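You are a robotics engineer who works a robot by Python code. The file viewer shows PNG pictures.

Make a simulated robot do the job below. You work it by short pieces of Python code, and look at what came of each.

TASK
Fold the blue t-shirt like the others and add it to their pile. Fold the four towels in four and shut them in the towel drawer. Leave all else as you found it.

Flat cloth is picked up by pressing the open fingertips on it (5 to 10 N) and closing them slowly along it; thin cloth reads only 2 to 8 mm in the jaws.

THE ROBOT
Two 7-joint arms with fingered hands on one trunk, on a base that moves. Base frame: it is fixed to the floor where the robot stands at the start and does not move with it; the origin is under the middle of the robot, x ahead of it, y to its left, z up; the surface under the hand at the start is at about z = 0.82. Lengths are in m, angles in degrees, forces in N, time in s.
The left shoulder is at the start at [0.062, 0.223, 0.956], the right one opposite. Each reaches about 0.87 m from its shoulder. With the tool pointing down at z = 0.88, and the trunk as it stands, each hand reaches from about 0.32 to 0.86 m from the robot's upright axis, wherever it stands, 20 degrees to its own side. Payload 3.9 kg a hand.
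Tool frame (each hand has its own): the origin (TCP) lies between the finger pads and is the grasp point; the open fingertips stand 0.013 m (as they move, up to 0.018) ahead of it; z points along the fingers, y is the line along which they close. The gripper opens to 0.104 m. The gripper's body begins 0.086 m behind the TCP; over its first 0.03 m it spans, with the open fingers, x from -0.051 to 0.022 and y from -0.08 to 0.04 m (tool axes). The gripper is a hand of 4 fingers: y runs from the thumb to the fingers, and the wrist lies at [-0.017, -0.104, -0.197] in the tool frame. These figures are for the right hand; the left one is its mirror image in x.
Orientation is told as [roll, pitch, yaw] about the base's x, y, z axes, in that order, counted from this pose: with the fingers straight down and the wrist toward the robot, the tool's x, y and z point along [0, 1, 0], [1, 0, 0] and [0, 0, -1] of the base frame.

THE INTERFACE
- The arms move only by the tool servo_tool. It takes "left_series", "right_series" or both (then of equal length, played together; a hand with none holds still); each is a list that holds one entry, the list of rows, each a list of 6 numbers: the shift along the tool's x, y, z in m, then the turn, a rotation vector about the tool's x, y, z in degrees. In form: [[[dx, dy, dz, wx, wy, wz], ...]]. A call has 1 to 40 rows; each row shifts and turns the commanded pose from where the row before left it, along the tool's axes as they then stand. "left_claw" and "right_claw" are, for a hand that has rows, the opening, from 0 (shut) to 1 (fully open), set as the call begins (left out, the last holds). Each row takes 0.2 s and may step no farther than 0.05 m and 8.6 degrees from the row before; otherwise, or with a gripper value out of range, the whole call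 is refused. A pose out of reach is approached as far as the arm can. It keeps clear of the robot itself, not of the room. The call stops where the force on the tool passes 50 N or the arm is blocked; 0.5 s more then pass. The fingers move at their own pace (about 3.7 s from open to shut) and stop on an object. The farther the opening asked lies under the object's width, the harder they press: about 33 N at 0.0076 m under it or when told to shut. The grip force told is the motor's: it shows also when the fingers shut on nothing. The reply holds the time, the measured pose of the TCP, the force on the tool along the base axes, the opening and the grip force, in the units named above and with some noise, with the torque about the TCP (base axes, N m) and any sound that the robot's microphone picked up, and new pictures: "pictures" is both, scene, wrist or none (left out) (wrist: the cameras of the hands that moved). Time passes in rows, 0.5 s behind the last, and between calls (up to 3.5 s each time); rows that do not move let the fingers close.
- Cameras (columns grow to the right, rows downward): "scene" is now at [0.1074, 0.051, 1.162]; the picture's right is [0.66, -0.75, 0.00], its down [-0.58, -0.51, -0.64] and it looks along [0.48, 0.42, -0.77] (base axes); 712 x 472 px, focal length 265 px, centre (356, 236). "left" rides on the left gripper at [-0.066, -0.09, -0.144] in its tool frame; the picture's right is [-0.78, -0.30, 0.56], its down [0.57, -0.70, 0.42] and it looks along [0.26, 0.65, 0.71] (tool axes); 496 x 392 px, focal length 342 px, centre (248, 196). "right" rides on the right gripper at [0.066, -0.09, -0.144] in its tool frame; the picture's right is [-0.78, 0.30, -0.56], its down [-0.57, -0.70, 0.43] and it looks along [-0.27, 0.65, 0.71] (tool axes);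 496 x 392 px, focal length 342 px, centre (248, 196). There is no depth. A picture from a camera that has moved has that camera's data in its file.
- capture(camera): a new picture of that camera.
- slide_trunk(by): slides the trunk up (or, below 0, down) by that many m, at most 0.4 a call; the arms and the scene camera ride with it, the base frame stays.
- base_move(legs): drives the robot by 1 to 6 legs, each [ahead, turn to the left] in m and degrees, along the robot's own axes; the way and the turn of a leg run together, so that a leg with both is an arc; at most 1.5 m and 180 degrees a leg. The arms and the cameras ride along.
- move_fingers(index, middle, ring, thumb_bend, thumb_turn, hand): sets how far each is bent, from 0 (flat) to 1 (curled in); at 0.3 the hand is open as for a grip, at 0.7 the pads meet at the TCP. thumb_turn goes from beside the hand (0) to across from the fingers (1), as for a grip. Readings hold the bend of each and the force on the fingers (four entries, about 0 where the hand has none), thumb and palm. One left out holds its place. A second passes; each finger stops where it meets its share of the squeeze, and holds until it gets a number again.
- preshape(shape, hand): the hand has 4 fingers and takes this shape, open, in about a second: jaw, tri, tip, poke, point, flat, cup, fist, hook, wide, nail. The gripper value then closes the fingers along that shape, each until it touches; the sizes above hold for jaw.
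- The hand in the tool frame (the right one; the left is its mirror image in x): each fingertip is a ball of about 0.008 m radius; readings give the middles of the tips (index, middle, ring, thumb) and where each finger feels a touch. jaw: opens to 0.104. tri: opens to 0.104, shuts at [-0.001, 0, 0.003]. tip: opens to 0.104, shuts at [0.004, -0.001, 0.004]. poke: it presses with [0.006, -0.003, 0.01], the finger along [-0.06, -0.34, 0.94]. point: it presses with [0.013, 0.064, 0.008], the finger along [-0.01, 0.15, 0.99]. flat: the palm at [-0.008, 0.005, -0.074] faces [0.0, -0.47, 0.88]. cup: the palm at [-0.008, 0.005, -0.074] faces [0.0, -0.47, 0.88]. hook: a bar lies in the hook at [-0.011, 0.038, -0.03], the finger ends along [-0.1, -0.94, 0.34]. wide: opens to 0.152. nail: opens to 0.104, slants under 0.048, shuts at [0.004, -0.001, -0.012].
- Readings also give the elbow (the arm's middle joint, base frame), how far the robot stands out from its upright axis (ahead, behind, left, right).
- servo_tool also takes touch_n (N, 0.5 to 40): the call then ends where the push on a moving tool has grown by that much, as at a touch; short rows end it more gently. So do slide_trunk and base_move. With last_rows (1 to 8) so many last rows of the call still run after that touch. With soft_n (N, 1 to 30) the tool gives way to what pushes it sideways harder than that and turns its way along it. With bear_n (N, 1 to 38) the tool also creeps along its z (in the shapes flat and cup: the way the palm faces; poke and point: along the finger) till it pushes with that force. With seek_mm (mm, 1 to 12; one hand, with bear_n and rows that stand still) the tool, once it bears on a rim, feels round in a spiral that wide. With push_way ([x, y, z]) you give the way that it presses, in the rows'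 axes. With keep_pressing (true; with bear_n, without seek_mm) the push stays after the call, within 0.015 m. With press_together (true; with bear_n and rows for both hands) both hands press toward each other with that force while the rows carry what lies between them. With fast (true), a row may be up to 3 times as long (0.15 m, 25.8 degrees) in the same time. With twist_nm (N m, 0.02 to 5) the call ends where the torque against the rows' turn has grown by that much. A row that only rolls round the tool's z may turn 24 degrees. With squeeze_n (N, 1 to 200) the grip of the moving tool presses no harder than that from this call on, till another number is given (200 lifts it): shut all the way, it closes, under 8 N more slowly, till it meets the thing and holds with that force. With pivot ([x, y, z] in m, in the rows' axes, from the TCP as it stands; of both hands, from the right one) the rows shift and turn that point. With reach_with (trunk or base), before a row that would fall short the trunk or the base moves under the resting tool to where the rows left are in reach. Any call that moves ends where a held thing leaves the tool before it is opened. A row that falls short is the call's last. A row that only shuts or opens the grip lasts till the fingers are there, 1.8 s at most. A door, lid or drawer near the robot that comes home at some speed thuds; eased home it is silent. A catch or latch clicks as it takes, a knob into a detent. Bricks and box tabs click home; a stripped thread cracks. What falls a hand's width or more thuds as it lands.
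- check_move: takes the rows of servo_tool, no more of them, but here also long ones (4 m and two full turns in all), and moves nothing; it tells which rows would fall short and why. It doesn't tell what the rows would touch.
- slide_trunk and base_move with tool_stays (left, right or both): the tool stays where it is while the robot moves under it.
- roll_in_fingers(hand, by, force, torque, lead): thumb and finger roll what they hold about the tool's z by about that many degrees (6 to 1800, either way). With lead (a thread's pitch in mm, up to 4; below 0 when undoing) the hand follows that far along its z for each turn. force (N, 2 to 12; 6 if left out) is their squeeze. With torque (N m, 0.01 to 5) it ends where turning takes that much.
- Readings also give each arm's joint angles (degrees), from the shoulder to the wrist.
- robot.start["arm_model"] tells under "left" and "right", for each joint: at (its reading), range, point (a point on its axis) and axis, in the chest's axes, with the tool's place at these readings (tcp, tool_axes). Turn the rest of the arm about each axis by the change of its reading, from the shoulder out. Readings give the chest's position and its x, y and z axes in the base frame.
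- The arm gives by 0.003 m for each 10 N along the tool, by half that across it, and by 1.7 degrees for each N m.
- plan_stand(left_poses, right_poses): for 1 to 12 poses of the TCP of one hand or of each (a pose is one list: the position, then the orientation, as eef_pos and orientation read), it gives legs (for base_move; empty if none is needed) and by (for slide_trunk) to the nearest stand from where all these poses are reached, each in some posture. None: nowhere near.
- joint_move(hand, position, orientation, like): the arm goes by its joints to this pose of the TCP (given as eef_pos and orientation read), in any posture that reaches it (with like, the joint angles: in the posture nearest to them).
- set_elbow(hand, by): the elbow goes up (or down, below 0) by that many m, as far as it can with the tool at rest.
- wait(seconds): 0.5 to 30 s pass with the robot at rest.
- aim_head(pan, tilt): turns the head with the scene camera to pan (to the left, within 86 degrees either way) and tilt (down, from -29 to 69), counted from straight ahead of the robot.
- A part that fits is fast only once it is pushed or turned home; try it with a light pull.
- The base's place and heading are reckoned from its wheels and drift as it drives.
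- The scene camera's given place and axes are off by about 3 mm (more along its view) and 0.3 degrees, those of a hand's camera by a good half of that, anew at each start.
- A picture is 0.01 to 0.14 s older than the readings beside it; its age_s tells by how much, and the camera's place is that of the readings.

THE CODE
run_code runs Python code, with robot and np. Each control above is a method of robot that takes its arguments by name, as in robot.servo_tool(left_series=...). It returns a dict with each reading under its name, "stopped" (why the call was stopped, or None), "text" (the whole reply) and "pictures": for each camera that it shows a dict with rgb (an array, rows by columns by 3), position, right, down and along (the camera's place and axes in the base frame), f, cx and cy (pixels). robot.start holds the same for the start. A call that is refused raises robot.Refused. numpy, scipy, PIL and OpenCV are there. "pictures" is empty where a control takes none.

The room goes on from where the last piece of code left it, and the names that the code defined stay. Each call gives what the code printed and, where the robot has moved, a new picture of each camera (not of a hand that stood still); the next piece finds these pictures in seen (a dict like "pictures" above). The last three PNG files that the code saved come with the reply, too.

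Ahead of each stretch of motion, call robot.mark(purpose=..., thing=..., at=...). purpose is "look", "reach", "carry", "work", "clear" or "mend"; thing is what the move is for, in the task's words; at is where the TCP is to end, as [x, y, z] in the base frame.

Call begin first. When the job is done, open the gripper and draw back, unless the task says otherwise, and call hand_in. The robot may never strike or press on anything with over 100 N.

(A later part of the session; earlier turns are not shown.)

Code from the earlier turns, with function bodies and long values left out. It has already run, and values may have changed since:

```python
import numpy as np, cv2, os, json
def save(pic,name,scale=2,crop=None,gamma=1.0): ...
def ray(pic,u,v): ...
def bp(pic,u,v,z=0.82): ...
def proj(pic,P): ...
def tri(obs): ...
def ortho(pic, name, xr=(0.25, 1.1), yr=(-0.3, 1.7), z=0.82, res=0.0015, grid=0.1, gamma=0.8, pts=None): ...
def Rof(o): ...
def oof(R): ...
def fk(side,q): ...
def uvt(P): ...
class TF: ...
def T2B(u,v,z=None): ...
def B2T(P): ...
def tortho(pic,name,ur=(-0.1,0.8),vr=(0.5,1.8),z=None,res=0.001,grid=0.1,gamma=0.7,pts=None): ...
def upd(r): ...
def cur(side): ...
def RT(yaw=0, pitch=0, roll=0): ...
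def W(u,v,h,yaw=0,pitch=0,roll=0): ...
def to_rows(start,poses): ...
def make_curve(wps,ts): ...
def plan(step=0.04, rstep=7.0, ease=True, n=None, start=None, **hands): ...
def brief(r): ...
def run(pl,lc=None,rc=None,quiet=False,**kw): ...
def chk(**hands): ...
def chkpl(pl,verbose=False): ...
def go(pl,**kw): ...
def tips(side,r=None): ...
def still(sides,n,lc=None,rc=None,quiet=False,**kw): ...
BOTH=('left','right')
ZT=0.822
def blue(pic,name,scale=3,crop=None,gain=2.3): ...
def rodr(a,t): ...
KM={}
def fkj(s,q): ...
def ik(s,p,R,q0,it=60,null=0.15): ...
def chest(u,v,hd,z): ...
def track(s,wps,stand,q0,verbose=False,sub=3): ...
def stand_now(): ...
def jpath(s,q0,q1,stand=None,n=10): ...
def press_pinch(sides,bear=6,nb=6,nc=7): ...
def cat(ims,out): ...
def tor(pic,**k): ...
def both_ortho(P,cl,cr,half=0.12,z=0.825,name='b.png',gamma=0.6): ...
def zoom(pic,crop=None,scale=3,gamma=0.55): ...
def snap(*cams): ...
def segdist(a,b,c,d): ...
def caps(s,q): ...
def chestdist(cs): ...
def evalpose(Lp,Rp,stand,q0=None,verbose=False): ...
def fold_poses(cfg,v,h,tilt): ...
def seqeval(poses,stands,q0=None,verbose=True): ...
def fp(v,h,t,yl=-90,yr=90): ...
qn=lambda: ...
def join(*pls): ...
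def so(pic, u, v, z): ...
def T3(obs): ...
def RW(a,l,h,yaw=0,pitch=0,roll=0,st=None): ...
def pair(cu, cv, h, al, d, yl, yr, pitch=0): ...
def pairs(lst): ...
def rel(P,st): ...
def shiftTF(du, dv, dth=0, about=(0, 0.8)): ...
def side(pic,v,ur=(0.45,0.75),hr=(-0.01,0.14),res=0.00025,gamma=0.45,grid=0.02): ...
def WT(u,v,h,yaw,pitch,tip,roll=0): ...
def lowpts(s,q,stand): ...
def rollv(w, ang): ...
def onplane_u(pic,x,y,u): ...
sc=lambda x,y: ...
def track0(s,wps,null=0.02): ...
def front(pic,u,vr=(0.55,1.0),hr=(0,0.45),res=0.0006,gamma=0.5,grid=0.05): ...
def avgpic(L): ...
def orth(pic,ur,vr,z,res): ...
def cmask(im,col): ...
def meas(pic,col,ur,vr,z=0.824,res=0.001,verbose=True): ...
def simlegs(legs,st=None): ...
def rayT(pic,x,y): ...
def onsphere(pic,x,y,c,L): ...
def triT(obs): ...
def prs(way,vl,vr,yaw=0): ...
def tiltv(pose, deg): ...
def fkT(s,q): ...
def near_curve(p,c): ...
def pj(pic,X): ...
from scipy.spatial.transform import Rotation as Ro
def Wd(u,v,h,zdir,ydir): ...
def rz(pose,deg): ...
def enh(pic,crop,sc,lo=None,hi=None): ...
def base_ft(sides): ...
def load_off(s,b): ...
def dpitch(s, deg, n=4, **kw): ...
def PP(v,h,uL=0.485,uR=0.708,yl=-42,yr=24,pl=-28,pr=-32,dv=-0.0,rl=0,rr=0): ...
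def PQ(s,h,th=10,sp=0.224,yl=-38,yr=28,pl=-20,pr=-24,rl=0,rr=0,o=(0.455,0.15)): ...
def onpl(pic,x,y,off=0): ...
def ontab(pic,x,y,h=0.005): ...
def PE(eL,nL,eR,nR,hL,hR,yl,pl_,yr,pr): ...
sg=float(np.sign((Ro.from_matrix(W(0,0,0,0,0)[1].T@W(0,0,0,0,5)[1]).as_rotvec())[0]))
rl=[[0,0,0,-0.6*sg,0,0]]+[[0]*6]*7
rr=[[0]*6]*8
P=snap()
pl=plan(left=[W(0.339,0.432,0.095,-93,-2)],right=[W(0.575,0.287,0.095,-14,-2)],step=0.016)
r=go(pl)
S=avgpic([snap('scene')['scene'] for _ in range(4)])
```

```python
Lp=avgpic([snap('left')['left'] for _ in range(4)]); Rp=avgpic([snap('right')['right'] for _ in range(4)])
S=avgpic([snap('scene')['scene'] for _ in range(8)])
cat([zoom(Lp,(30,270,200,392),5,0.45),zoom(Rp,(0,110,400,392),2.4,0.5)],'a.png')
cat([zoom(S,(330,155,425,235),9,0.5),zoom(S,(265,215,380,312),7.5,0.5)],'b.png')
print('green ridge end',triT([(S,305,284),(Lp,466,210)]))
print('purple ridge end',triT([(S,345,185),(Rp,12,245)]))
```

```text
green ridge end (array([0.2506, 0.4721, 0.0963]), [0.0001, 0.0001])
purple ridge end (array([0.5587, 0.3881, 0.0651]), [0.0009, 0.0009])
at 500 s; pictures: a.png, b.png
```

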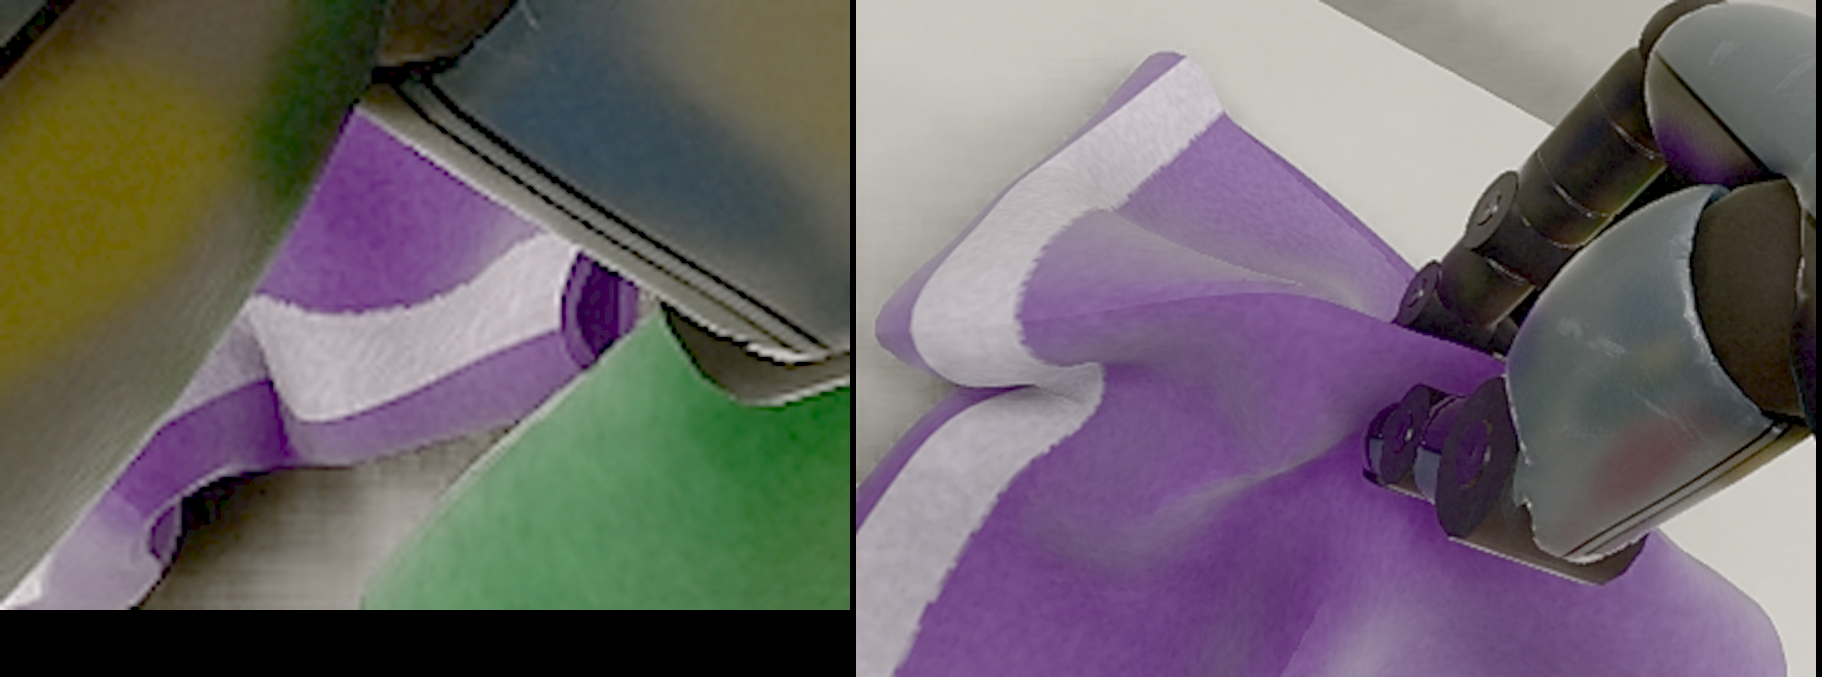

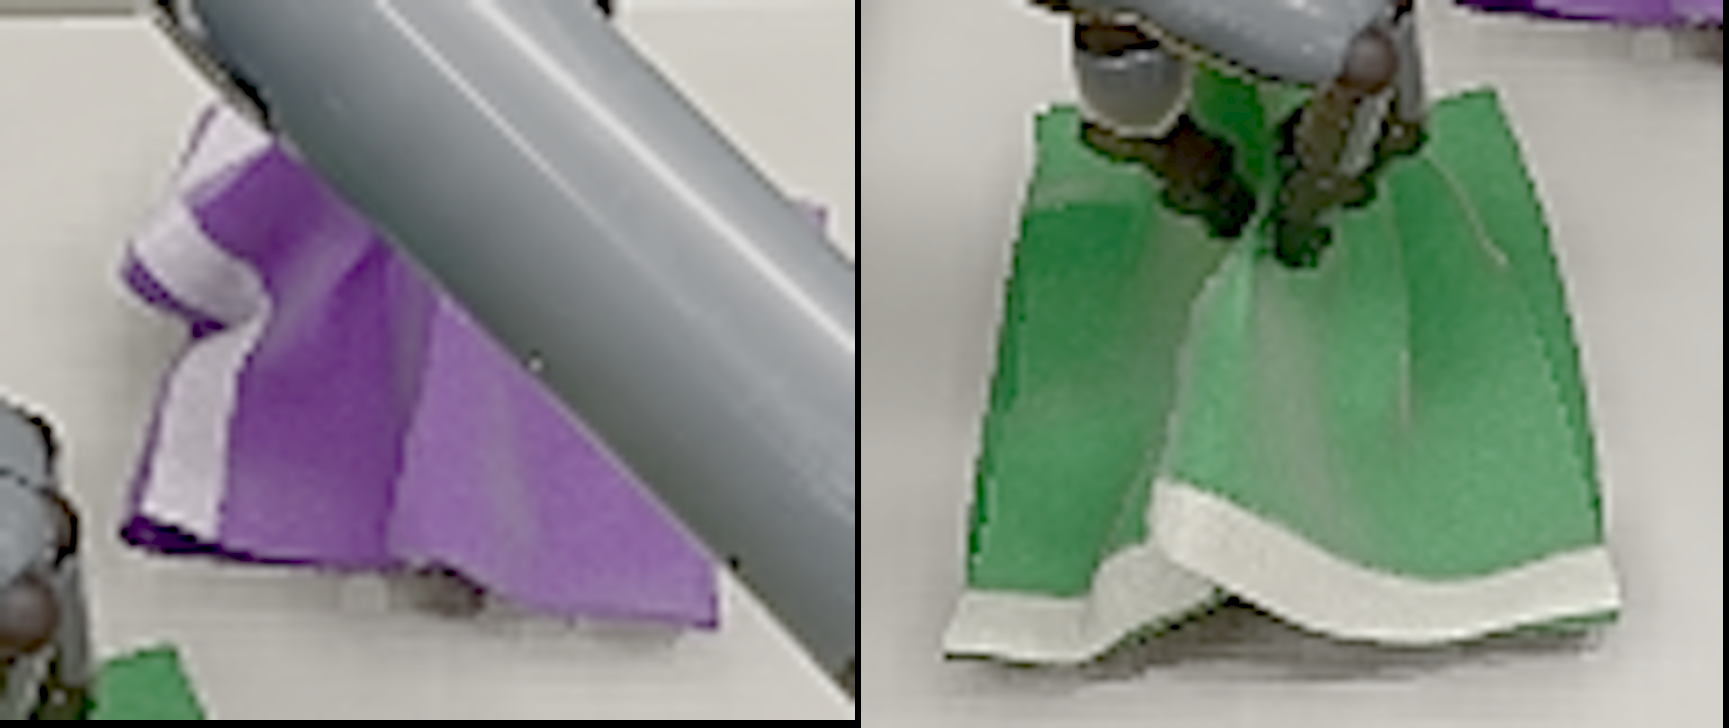

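```python
Lt=W(0.335,0.43,0.158,-93,-12)
robot.mark(purpose='work',thing='green towel',at=list(map(float,Lt[0])))
pl=plan(left=[Lt],step=0.016)
r=go(pl)
S=avgpic([snap('scene')['scene'] for _ in range(6)]); Lp=avgpic([snap('left')['left'] for _ in range(3)])
cat([zoom(S,(255,170,385,310),6,0.55),zoom(Lp,None,2,0.5)],'a.png')
```

```text
t=501.6 stopped=None
 L uvh=[0.3355 0.4303 0.1579] rpy=[ -0.2 -11.8 -92.8] F=[-0.1, 0.1, -0.5] w=0.0000 g=32.4 ff=[0.0, 0.1, 0.0, 0.0, 0.0, 0.1] q=[ 69  72 -63 125 121 -47 -39] elb=[0.14 0.85 1.19]
 R uvh=[0.5757 0.2874 0.0893] rpy=[  0.2  -1.6 -14.1] F=[-1.6, -0.6, -0.3] w=0.0000 g=33.2 ff=[0.0, 0.0, 0.1, 0.1, 0.0, 0.1] q=[ 42  19 -30  87   8 -89  53] elb=[0.19 0.13 0.97]
 base uv=[-0.114  0.392] hd=1.6 chest z=1.159
  | left joints allow a turn about the tool's z of: [170.0, -170.0]
at 502 s; pictures: scene, left, a.png
```

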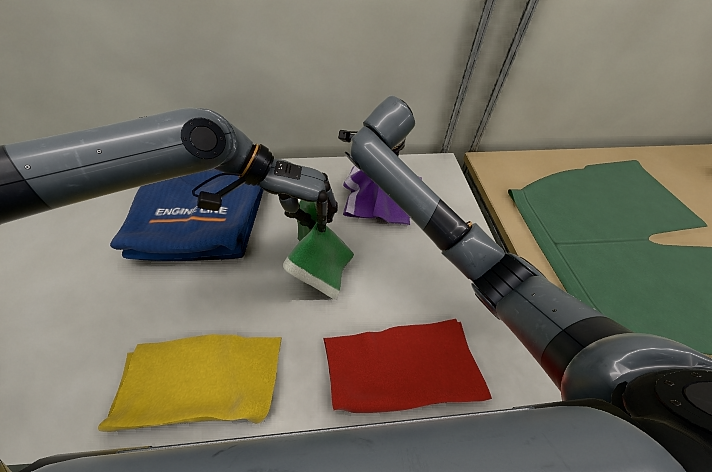

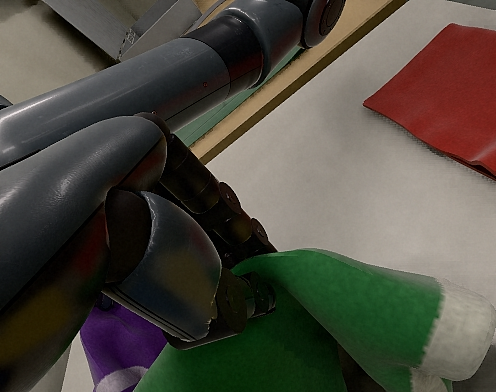

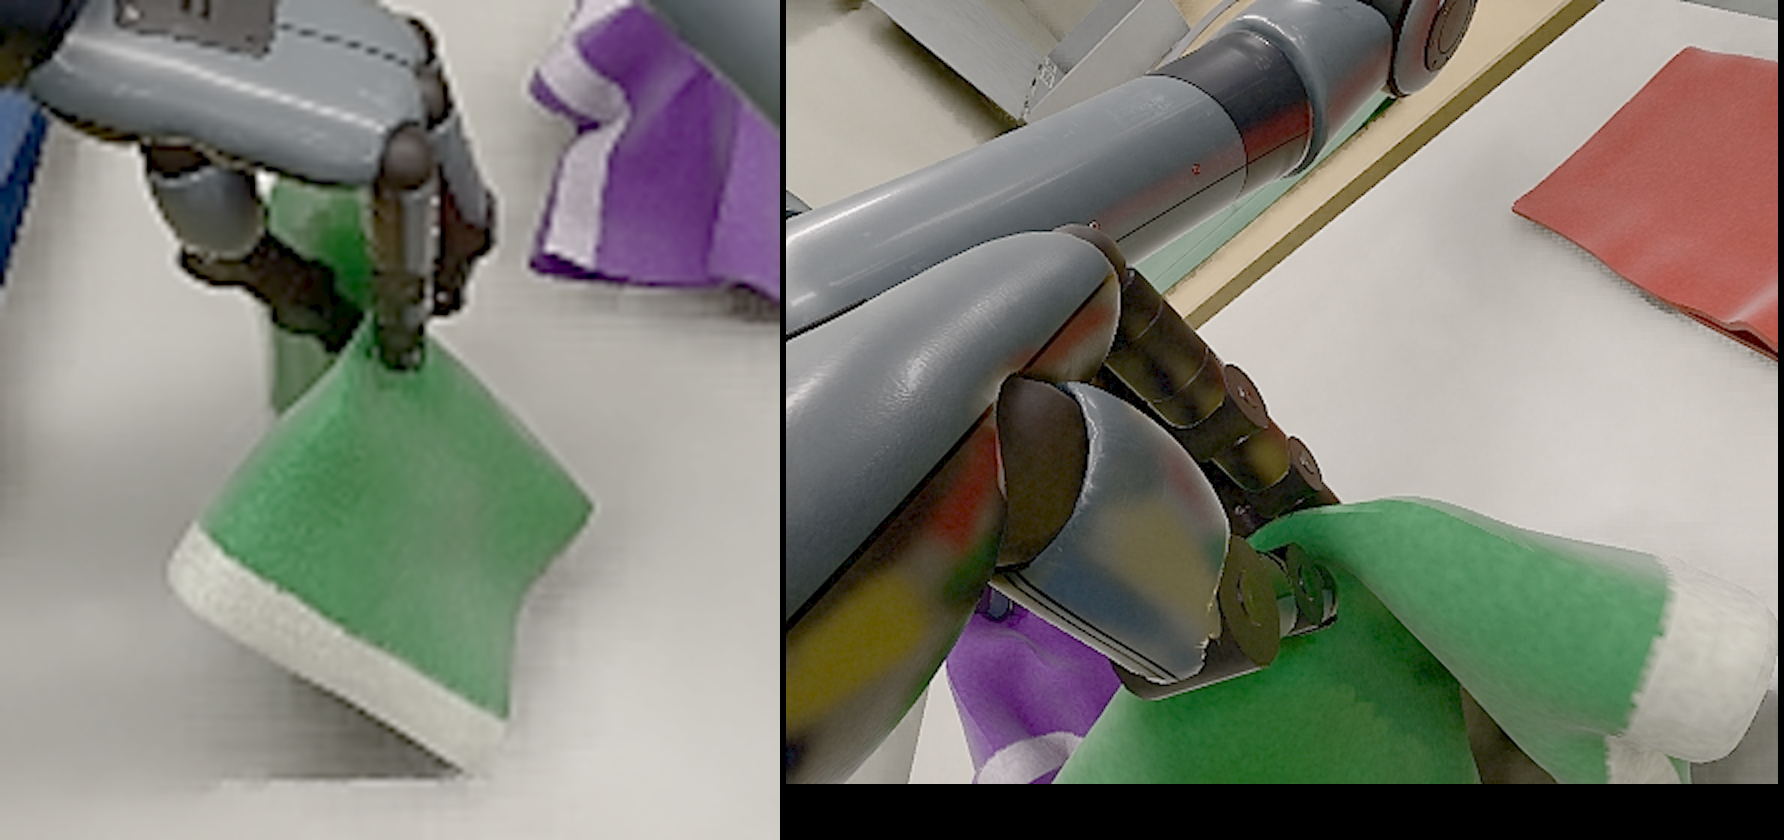

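```python
c=B2T(cur('left')[0])-[0,0,ZT]
print('ridge end',triT([(S,284,265),(Lp,494,335)]),onsphere(S,284,265,c,0.11))
print('corner',onsphere(S,336,297,c,0.168)); print('bottom mid',onsphere(S,353,254,c,0.13)); print('far',onsphere(S,302,237,c,0.168),onsphere(S,303,200,c,0.11))
print({s:(np.degrees(KM[s]['lo']).round(),np.degrees(KM[s]['hi']).round()) for s in KM})
Rnow=cur('right'); st=tuple(np.round(stand_now(),3))
for nm,seq in dict(
  v=[W(0.32,0.53,0.16,-90,10),W(0.32,0.48,0.125,-90,30),W(0.32,0.42,0.08,-90,35),W(0.32,0.36,0.04,-90,35)],
  u=[W(0.27,0.46,0.17,-45,0),W(0.22,0.47,0.16,0,10),W(0.28,0.47,0.125,0,30),W(0.34,0.47,0.08,0,35),W(0.40,0.47,0.04,0,35)],
  d=[W(0.25,0.53,0.16,-45,10),W(0.29,0.49,0.125,-45,30),W(0.33,0.45,0.08,-45,35),W(0.37,0.41,0.04,-45,35)]).items():
    print(nm); seqeval([(w,Rnow) for w in seq],[st]*len(seq),q0=qn())
```

```text
ridge end (array([0.2661, 0.5035, 0.1401]), [0.0001, 0.0001]) [array([0.247, 0.495, 0.17 ]), array([0.29 , 0.514, 0.103])]
corner [array([0.174, 0.409, 0.197]), array([0.263, 0.419, 0.007])]
bottom mid [array([0.231, 0.382, 0.218]), array([0.351, 0.378, 0.04 ])]
far [array([0.219, 0.446, 0.278]), array([0.416, 0.5  , 0.028])] [array([0.304, 0.453, 0.261]), array([0.431, 0.481, 0.138])]
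{'left': (array([ -66.,  -23., -147.,    2., -164., -115., -172.]), array([170., 147., 147., 144., 164., 115., 172.])), 'right': (array([ -66.,  -23., -147.,    2., -164., -115., -172.]), array([170., 147., 147., 144., 164., 115., 172.]))}
v
(np.float64(-0.114), np.float64(0.392), np.float64(1.647), np.float64(1.159)) err 0.000 mg 13 chest 0.053 arms 0.160 {'left': [72, 82, -62, 131, 111, -64, -29], 'right': [43, 20, -31, 87, 9, -88, 54]}
(np.float64(-0.114), np.float64(0.392), np.float64(1.647), np.float64(1.159)) err 0.000 mg 18 chest 0.054 arms 0.114 {'left': [81, 60, -74, 126, 94, -78, -9], 'right': [43, 21, -32, 87, 10, -88, 55]}
(np.float64(-0.114), np.float64(0.392), np.float64(1.647), np.float64(1.159)) err 0.000 mg 26 chest 0.055 arms 0.060 {'left': [84, 44, -82, 118, 87, -78, -1], 'right': [43, 22, -33, 88, 11, -88, 56]}
(np.float64(-0.114), np.float64(0.392), np.float64(1.647), np.float64(1.159)) err 0.000 mg 27 chest 0.057 arms 0.012 {'left': [84, 31, -86, 107, 84, -75, 2], 'right': [44, 23, -34, 88, 12, -88, 56]}
u
(np.float64(-0.114), np.float64(0.392), np.float64(1.647), np.float64(1.159)) err 0.022 mg 0 chest 0.023 arms 0.143 {'left': [18, 9, -25, 144, 27, -115, 7], 'right': [43, 20, -31, 87, 9, -88, 54]}
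(np.float64(-0.114), np.float64(0.392), np.float64(1.647), np.float64(1.159)) err 0.063 mg 0 chest 0.054 arms 0.140 {'left': [52, 44, -50, 144, 56, -115, 89], 'right': [43, 21, -32, 87, 10, -88, 55]}
(np.float64(-0.114), np.float64(0.392), np.float64(1.647), np.float64(1.159)) err 0.000 mg 7 chest 0.055 arms 0.135 {'left': [79, 66, -74, 137, 84, -83, 87], 'right': [43, 22, -33, 88, 11, -88, 56]}
(np.float64(-0.114), np.float64(0.392), np.float64(1.647), np.float64(1.159)) err 0.000 mg 24 chest 0.057 arms 0.090 {'left': [78, 58, -79, 120, 85, -80, 77], 'right': [44, 23, -34, 88, 12, -88, 56]}
(np.float64(-0.114), np.float64(0.392), np.float64(1.647), np.float64(1.159)) err 0.000 mg 27 chest 0.058 arms 0.059 {'left': [77, 50, -82, 104, 83, -76, 69], 'right': [44, 24, -35, 88, 13, -88, 57]}
d
(np.float64(-0.114), np.float64(0.392), np.float64(1.647), np.float64(1.159)) err 0.036 mg 0 chest 0.053 arms 0.186 {'left': [21, 32, -15, 144, 56, -115, 16], 'right': [43, 20, -31, 87, 9, -88, 54]}
(np.float64(-0.114), np.float64(0.392), np.float64(1.647), np.float64(1.159)) err 0.000 mg 10 chest 0.054 arms 0.136 {'left': [73, 65, -68, 134, 86, -82, 38], 'right': [43, 21, -32, 87, 10, -88, 55]}
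(np.float64(-0.114), np.float64(0.392), np.float64(1.647), np.float64(1.159)) err 0.000 mg 26 chest 0.055 arms 0.087 {'left': [78, 51, -78, 118, 85, -81, 36], 'right': [43, 22, -33, 88, 11, -88, 56]}
(np.float64(-0.114), np.float64(0.392), np.float64(1.647), np.float64(1.159)) err 0.000 mg 27 chest 0.057 arms 0.035 {'left': [79, 39, -82, 103, 83, -77, 33], 'right': [44, 23, -34, 88, 12, -88, 56]}
at 502 s; pictures: none, as the robot has not moved
```

```python
Ls=[W(0.328,0.46,0.178,-92,-8),W(0.32,0.495,0.18,-91,0),W(0.315,0.515,0.175,-90,10)]
Rs=[W(0.572,0.283,0.15,-12,-4),W(0.545,0.245,0.185,5,-6),W(0.48,0.18,0.19,35,-6)]
robot.mark(purpose='work',thing='green towel and purple towel',at=list(map(float,Ls[-1][0])))
pl=plan(left=Ls,right=Rs,step=0.02,rstep=5)
print(len(pl['left']))
r=go(pl)
S=avgpic([snap('scene')['scene'] for _ in range(3)])
cat([zoom(S,(225,130,480,320),5,0.55)],'a.png')
```

```text
15
t=505.3 stopped=None
 L uvh=[0.3152 0.5152 0.1746] rpy=[  0.1   9.9 -90.2] F=[0.1, -0.1, -0.4] w=0.0000 g=33.1 ff=[0.1, 0.0, 0.0, 0.0, 0.1, 0.0] q=[ 77  81 -65 132 113 -63 -27] elb=[0.11 0.86 1.23]
 R uvh=[0.4802 0.1807 0.1909] rpy=[-0.1 -5.9 35. ] F=[-1.1, -0.4, -0.4] w=0.0000 g=32.9 ff=[0.1, 0.1, 0.0, 0.0, 0.1, 0.0] q=[ 27  38  -2 117  54 -91   0] elb=[0.13 0.01 0.98]
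 base uv=[-0.114  0.392] hd=1.6 chest z=1.160
  | left joints allow a turn about the tool's z of: [170.0, -30.0]
  | right joints allow a turn about the tool's z of: [70.0, -180.0]
at 505 s; pictures: scene, right, left, a.png
```

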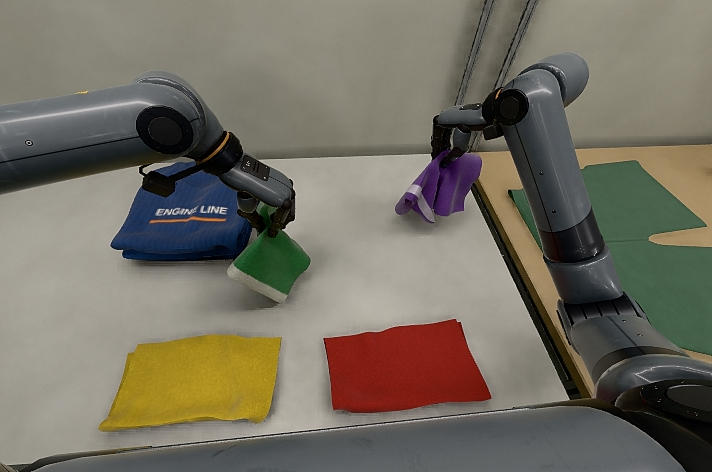

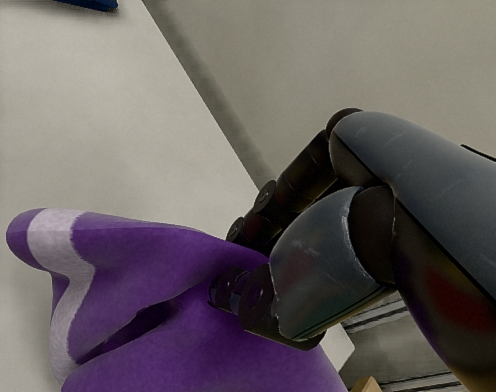

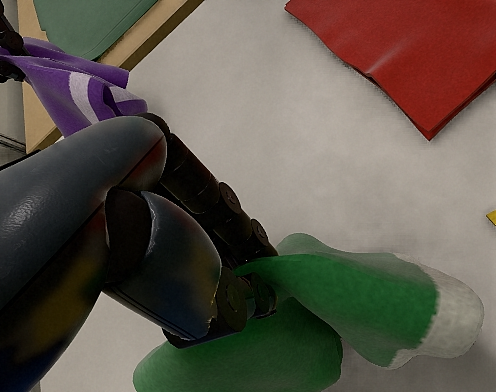

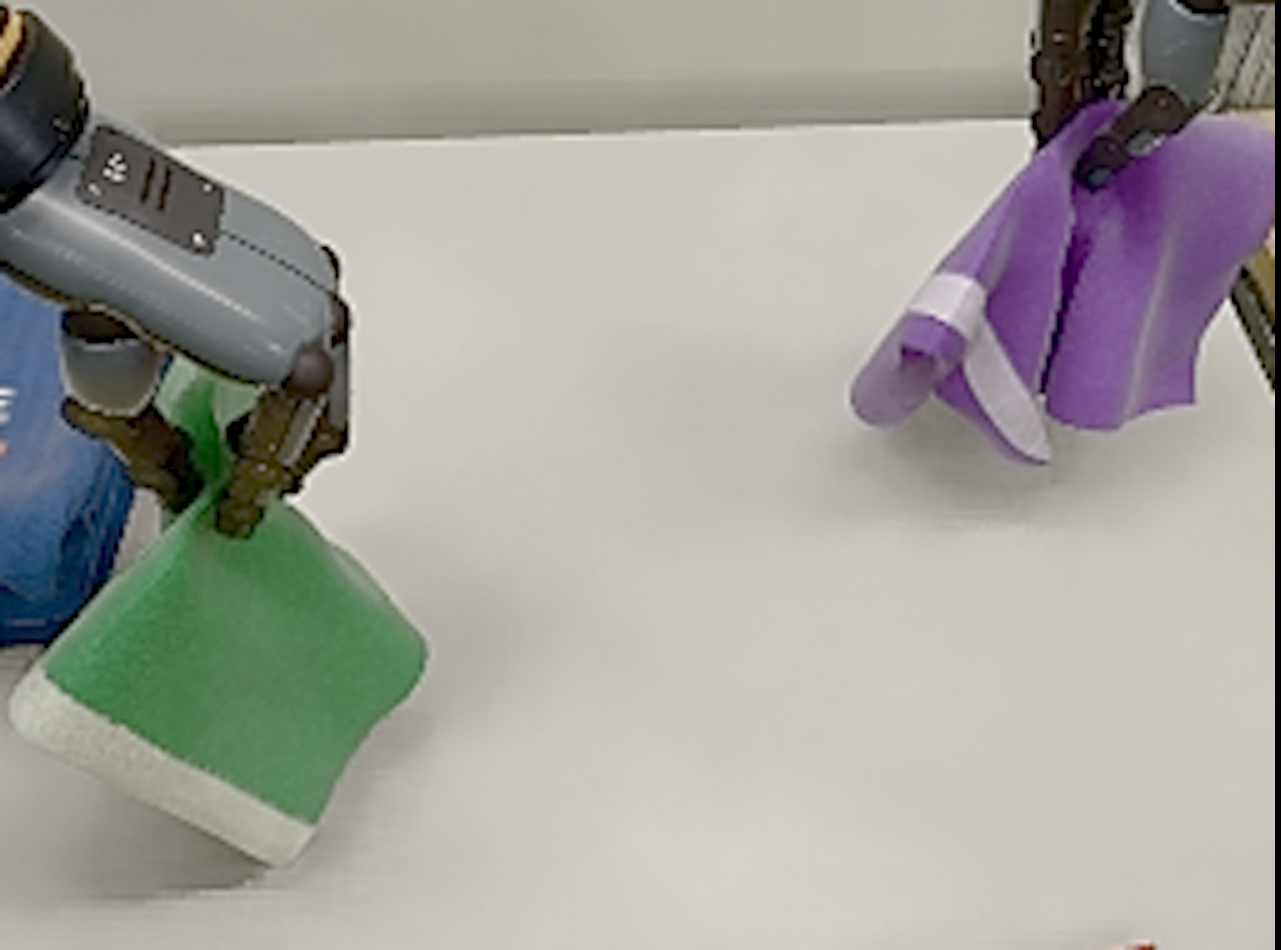

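```python
Ls=[W(0.315,0.50,0.158,-90,28),W(0.315,0.47,0.138,-90,42),W(0.315,0.435,0.118,-90,46)]
robot.mark(purpose='work',thing='green towel',at=list(map(float,W(0.315,0.34,0.04)[0])))
pl=plan(left=Ls,step=0.016,rstep=5)
print(len(pl['left']))
r=go(pl)
S=avgpic([snap('scene')['scene'] for _ in range(4)]); Lp=snap('left')['left']
cat([zoom(S,(235,190,385,320),6,0.55),zoom(Lp,None,2,0.55)],'a.png')
```

```text
11
t=508.0 stopped=None
 L uvh=[0.3148 0.4343 0.1177] rpy=[  0.   45.8 -90.2] F=[0.1, -0.2, -0.1] w=0.0000 g=32.7 ff=[0.1, 0.1, 0.0, 0.0, 0.0, 0.1] q=[ 91  41 -83 116  94 -88   0] elb=[0.24 0.7  1.22]
 R uvh=[0.4804 0.1808 0.191 ] rpy=[-0.1 -5.8 34.9] F=[-1.2, -0.3, -0.5] w=0.0000 g=32.5 ff=[0.0, 0.1, 0.0, 0.1, 0.0, 0.1] q=[ 28  38  -2 117  53 -91   1] elb=[0.13 0.01 0.97]
 base uv=[-0.114  0.392] hd=1.6 chest z=1.160
  | left joints allow a turn about the tool's z of: [100.0, -140.0]
at 508 s; pictures: scene, left, a.png
```

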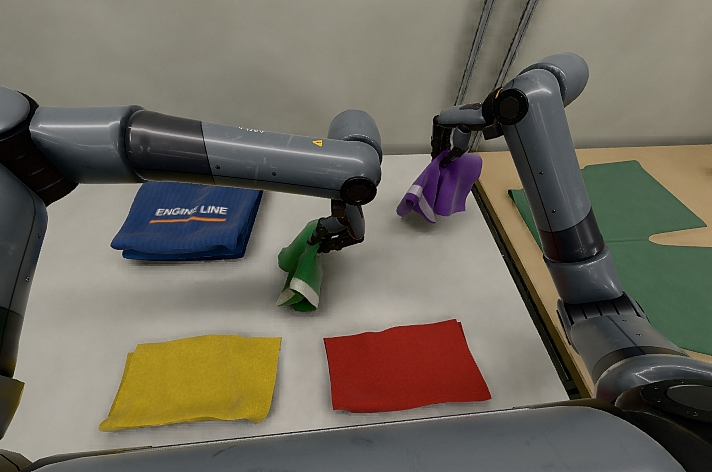

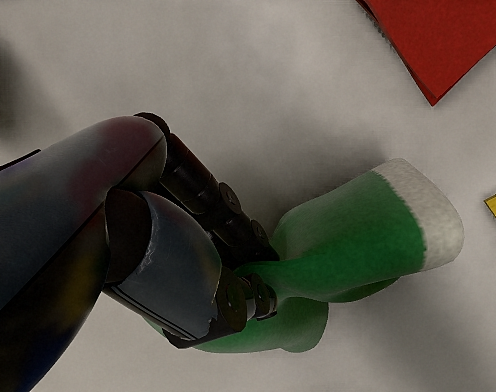

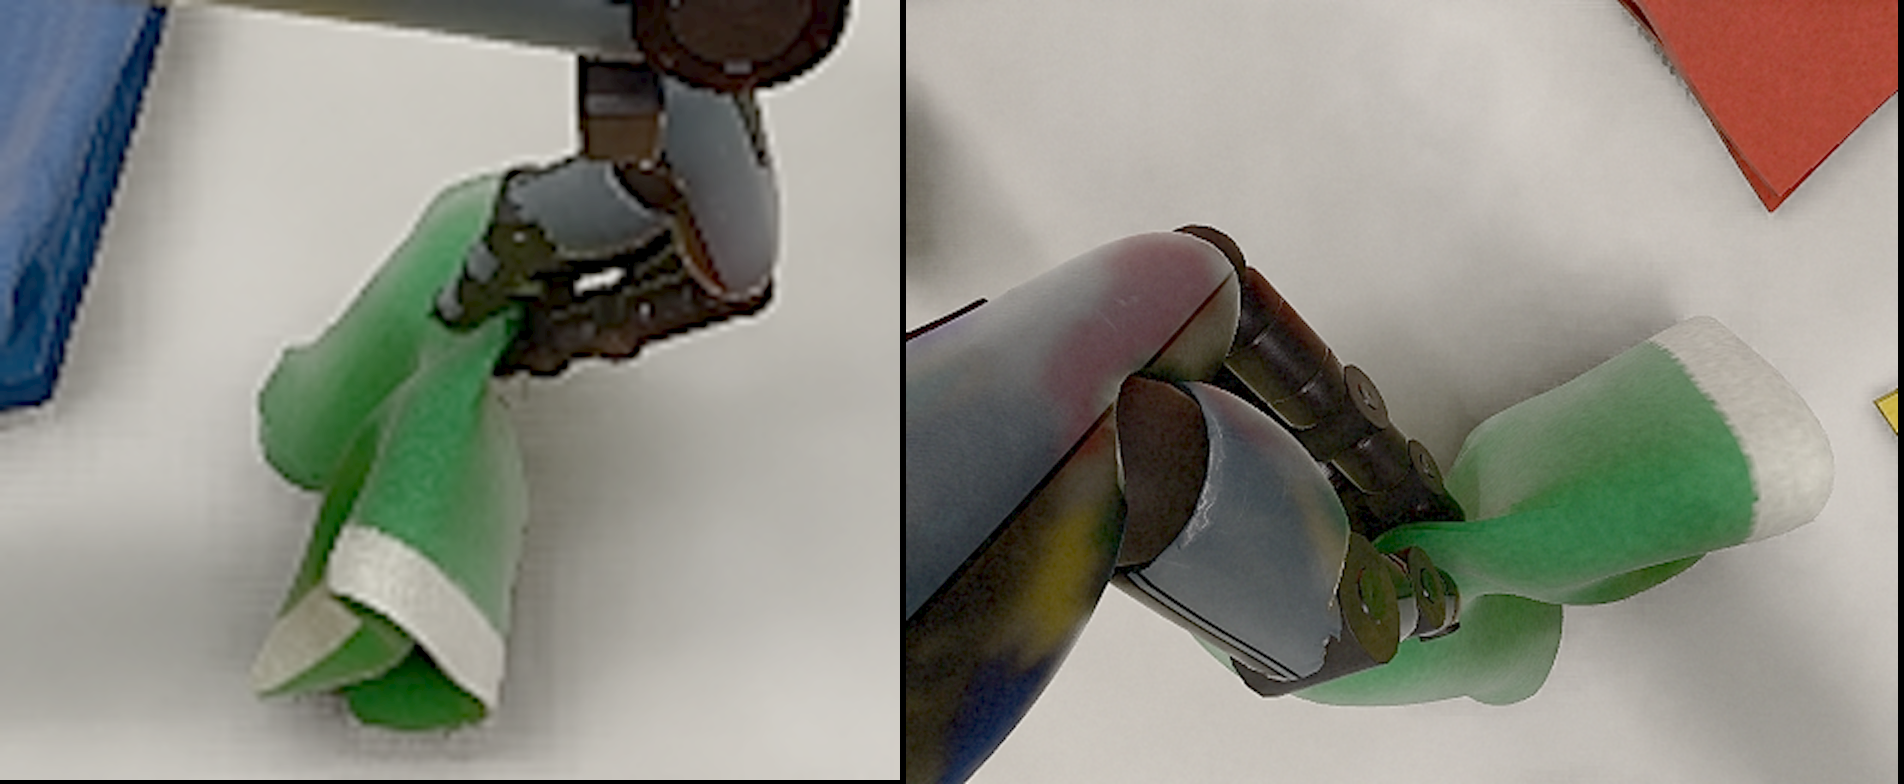

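```python
Ls=[W(0.315,0.39,0.098,-90,46),W(0.315,0.345,0.072,-90,44)]
pl=plan(left=Ls,step=0.016,rstep=5)
r=go(pl)
S=avgpic([snap('scene')['scene'] for _ in range(4)]); Lp=snap('left')['left']
cat([zoom(S,(260,190,410,320),6,0.55),zoom(Lp,None,2,0.55)],'a.png')
```

```text
t=510.6 stopped=None
 L uvh=[0.3153 0.3452 0.0718] rpy=[ -0.2  44.2 -90. ] F=[0.2, -0.1, -0.2] w=0.0000 g=32.2 ff=[0.1, 0.0, 0.0, 0.0, 0.0, 0.0] q=[ 90  23 -85 101  90 -84   3] elb=[0.26 0.62 1.18]
 R uvh=[0.4798 0.1804 0.1907] rpy=[-0.1 -5.8 34.9] F=[-0.9, -0.3, -0.5] w=0.0000 g=33.1 ff=[0.1, 0.0, 0.0, 0.0, 0.0, 0.0] q=[ 27  38  -2 117  53 -91   1] elb=[0.13 0.01 0.98]
 base uv=[-0.114  0.392] hd=1.6 chest z=1.161
  | left joints allow a turn about the tool's z of: [80.0, -110.0]
at 511 s; pictures: scene, left, a.png
```

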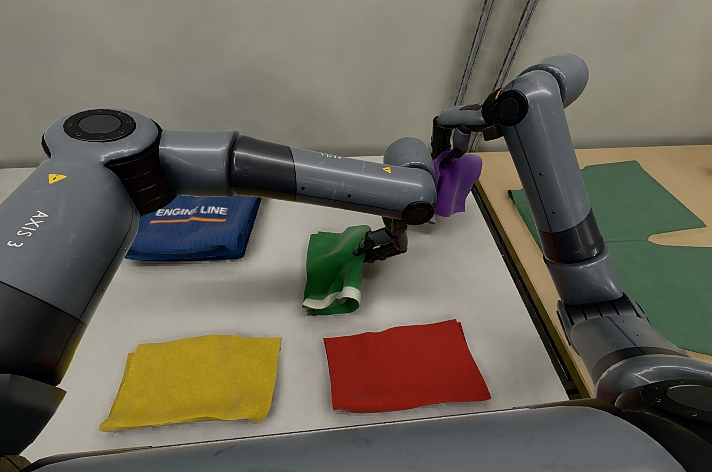

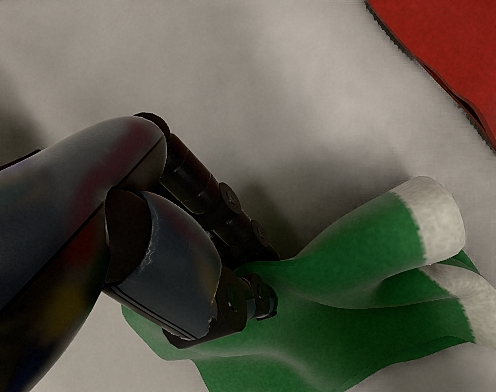

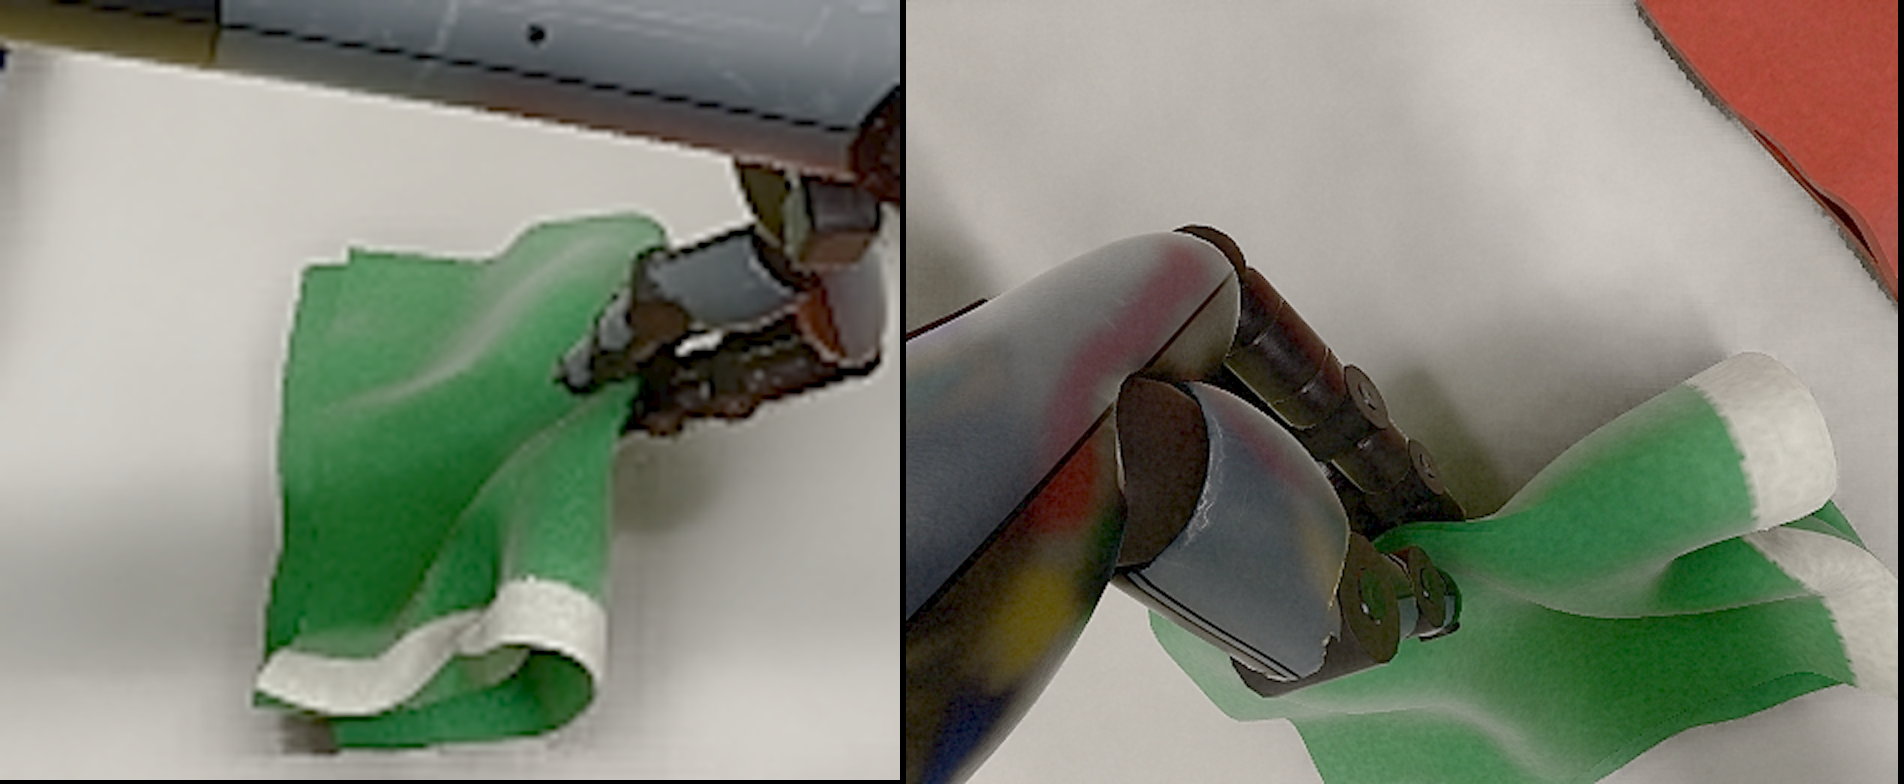

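```python
Ls=[W(0.315,0.325,0.052,-90,38),W(0.315,0.308,0.033,-90,28)]
pl=plan(left=Ls,step=0.014,rstep=5)
r=go(pl,quiet=True)
S1=avgpic([snap('scene')['scene'] for _ in range(3)])
robot.mark(purpose='clear',thing='green towel',at=list(map(float,W(0.315,0.27,0.09)[0])))
r=still(['left'],6,lc=0.42)
S=avgpic([snap('scene')['scene'] for _ in range(4)]); Lp=snap('left')['left']
cat([zoom(S1,(280,190,430,320),6,0.55),zoom(S,(280,190,430,320),6,0.55)],'a.png')
```

```text
t=514.8 stopped=None
 L uvh=[0.3142 0.3081 0.033 ] rpy=[  0.2  27.8 -90. ] F=[0.0, -0.2, -0.1] w=0.0447 g=0.0 ff=[0.0, 0.1, 0.0, 0.0, 0.0, 0.0] q=[ 84  26 -86 104  82 -69   3] elb=[0.26 0.65 1.15]
 R uvh=[0.4797 0.1804 0.1908] rpy=[-0.1 -5.8 34.9] F=[-1.3, -0.2, -0.7] w=0.0000 g=32.9 ff=[0.1, 0.0, 0.0, 0.0, 0.1, 0.0] q=[ 27  38  -2 117  54 -91   1] elb=[0.13 0.01 0.97]
 base uv=[-0.114  0.392] hd=1.6 chest z=1.159
  | left joints allow a turn about the tool's z of: [90.0, -130.0]
at 515 s; pictures: scene, left, a.png
```

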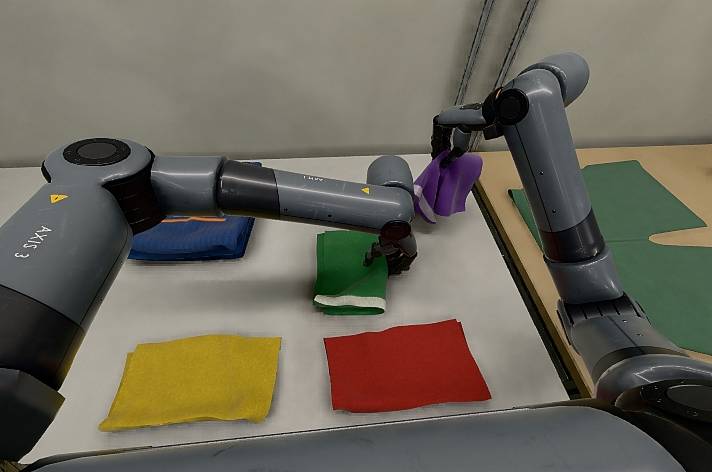

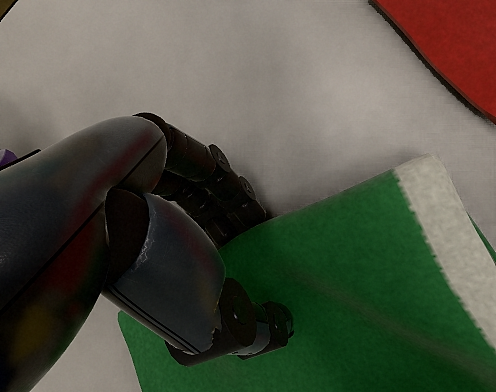

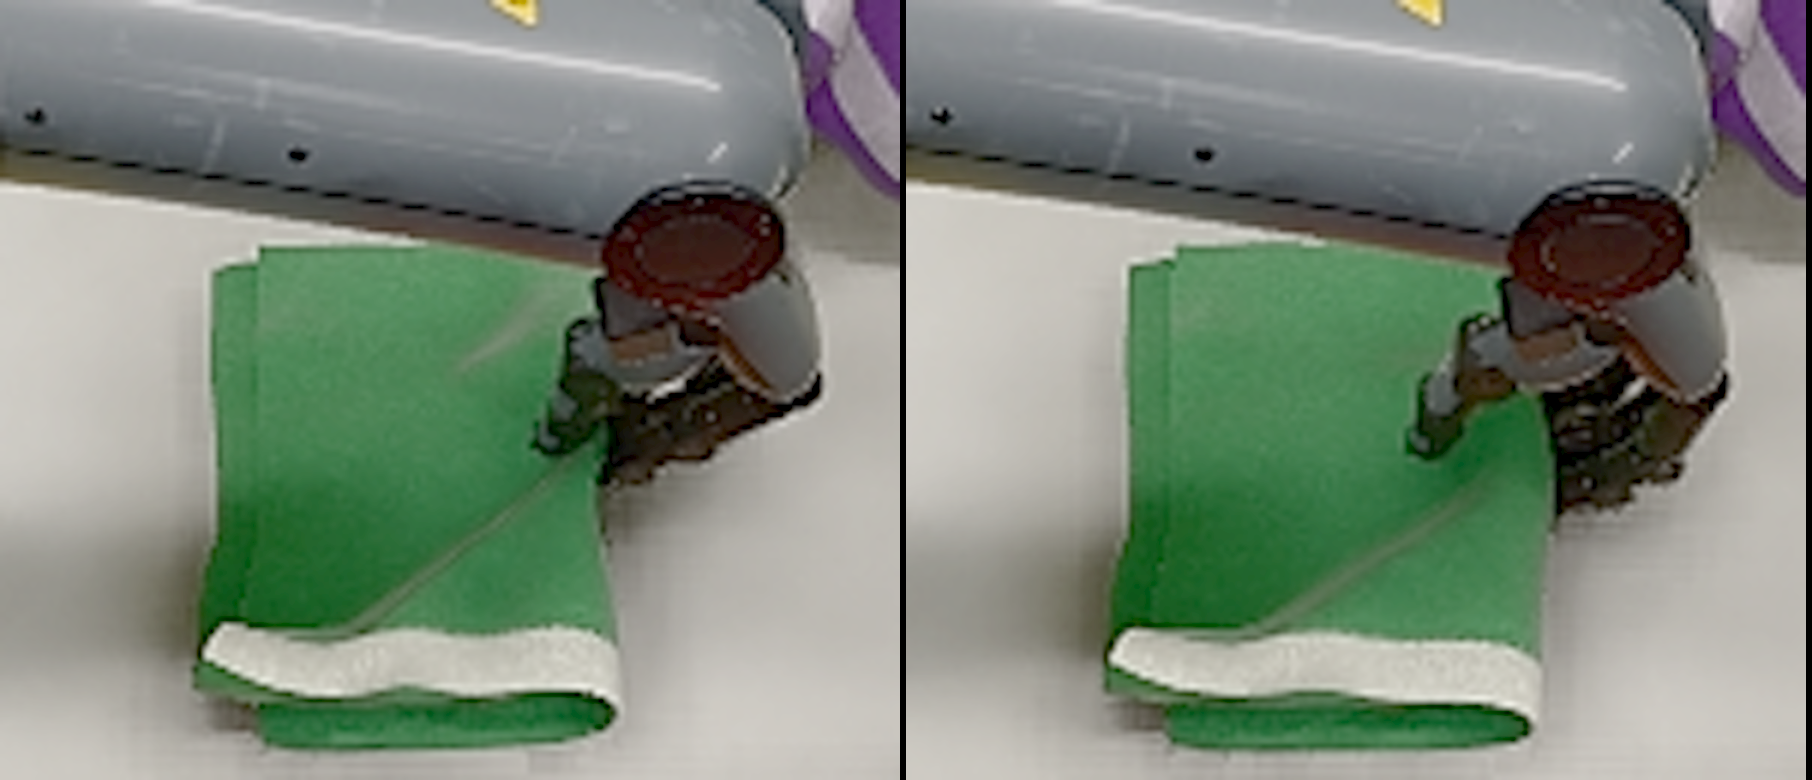

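```python
Ls=[W(0.315,0.278,0.038,-90,28),W(0.315,0.272,0.095,-88,18),W(0.335,0.42,0.16,-62,-10),W(0.37,0.58,0.17,-25,-35)]
Rs=[W(0.479,0.175,0.198,36,-6),W(0.475,0.16,0.215,40,-6),W(0.465,0.135,0.24,48,-6),W(0.46,0.12,0.25,55,-6)]
robot.mark(purpose='clear',thing='green towel',at=list(map(float,Ls[-1][0])))
pl=plan(left=Ls,right=Rs,step=0.035,rstep=7)
print(len(pl['left']))
r=go(pl)
S=avgpic([snap('scene')['scene'] for _ in range(5)])
cat([zoom(S,(290,205,410,330),6,0.55),tor(S,ur=(0.15,0.5),vr=(0.2,0.55),z=0.835,grid=0.05,res=0.0005)],'a.png')
G=meas(S,'green',(0.2,0.5),(0.2,0.55),z=0.835)
```

```text
17
t=519.3 stopped=None
 L uvh=[0.3707 0.5795 0.1712] rpy=[  0.  -34.8 -25. ] F=[-0.6, -0.5, -0.6] w=0.0447 g=0.0 ff=[0.0, 0.0, 0.0, 0.0, 0.0, 0.0] q=[ 58 109 -88 138 -48 -22 136] elb=[-0.02  0.9   1.24]
 R uvh=[0.4605 0.1196 0.2502] rpy=[-0.3 -5.9 55. ] F=[-1.5, -0.5, -0.8] w=0.0000 g=32.7 ff=[0.0, 0.0, 0.1, 0.0, 0.1, 0.0] q=[ 33  47   9 108  80 -99 -20] elb=[ 0.14 -0.02  1.02]
 base uv=[-0.114  0.392] hd=1.6 chest z=1.159
  | left joints allow a turn about the tool's z of: [10.0, -10.0]
  | right joints allow a turn about the tool's z of: [180.0, -150.0]
green centroid [0.3534 0.3833] area 0.0286 rect ang -1.5 ext [0.189 0.168] corners FL,FR,NR,NL [[0.435, 0.464], [0.433, 0.3], [0.253, 0.317], [0.265, 0.466]]
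at 519 s; pictures: scene, right, left, a.png
```

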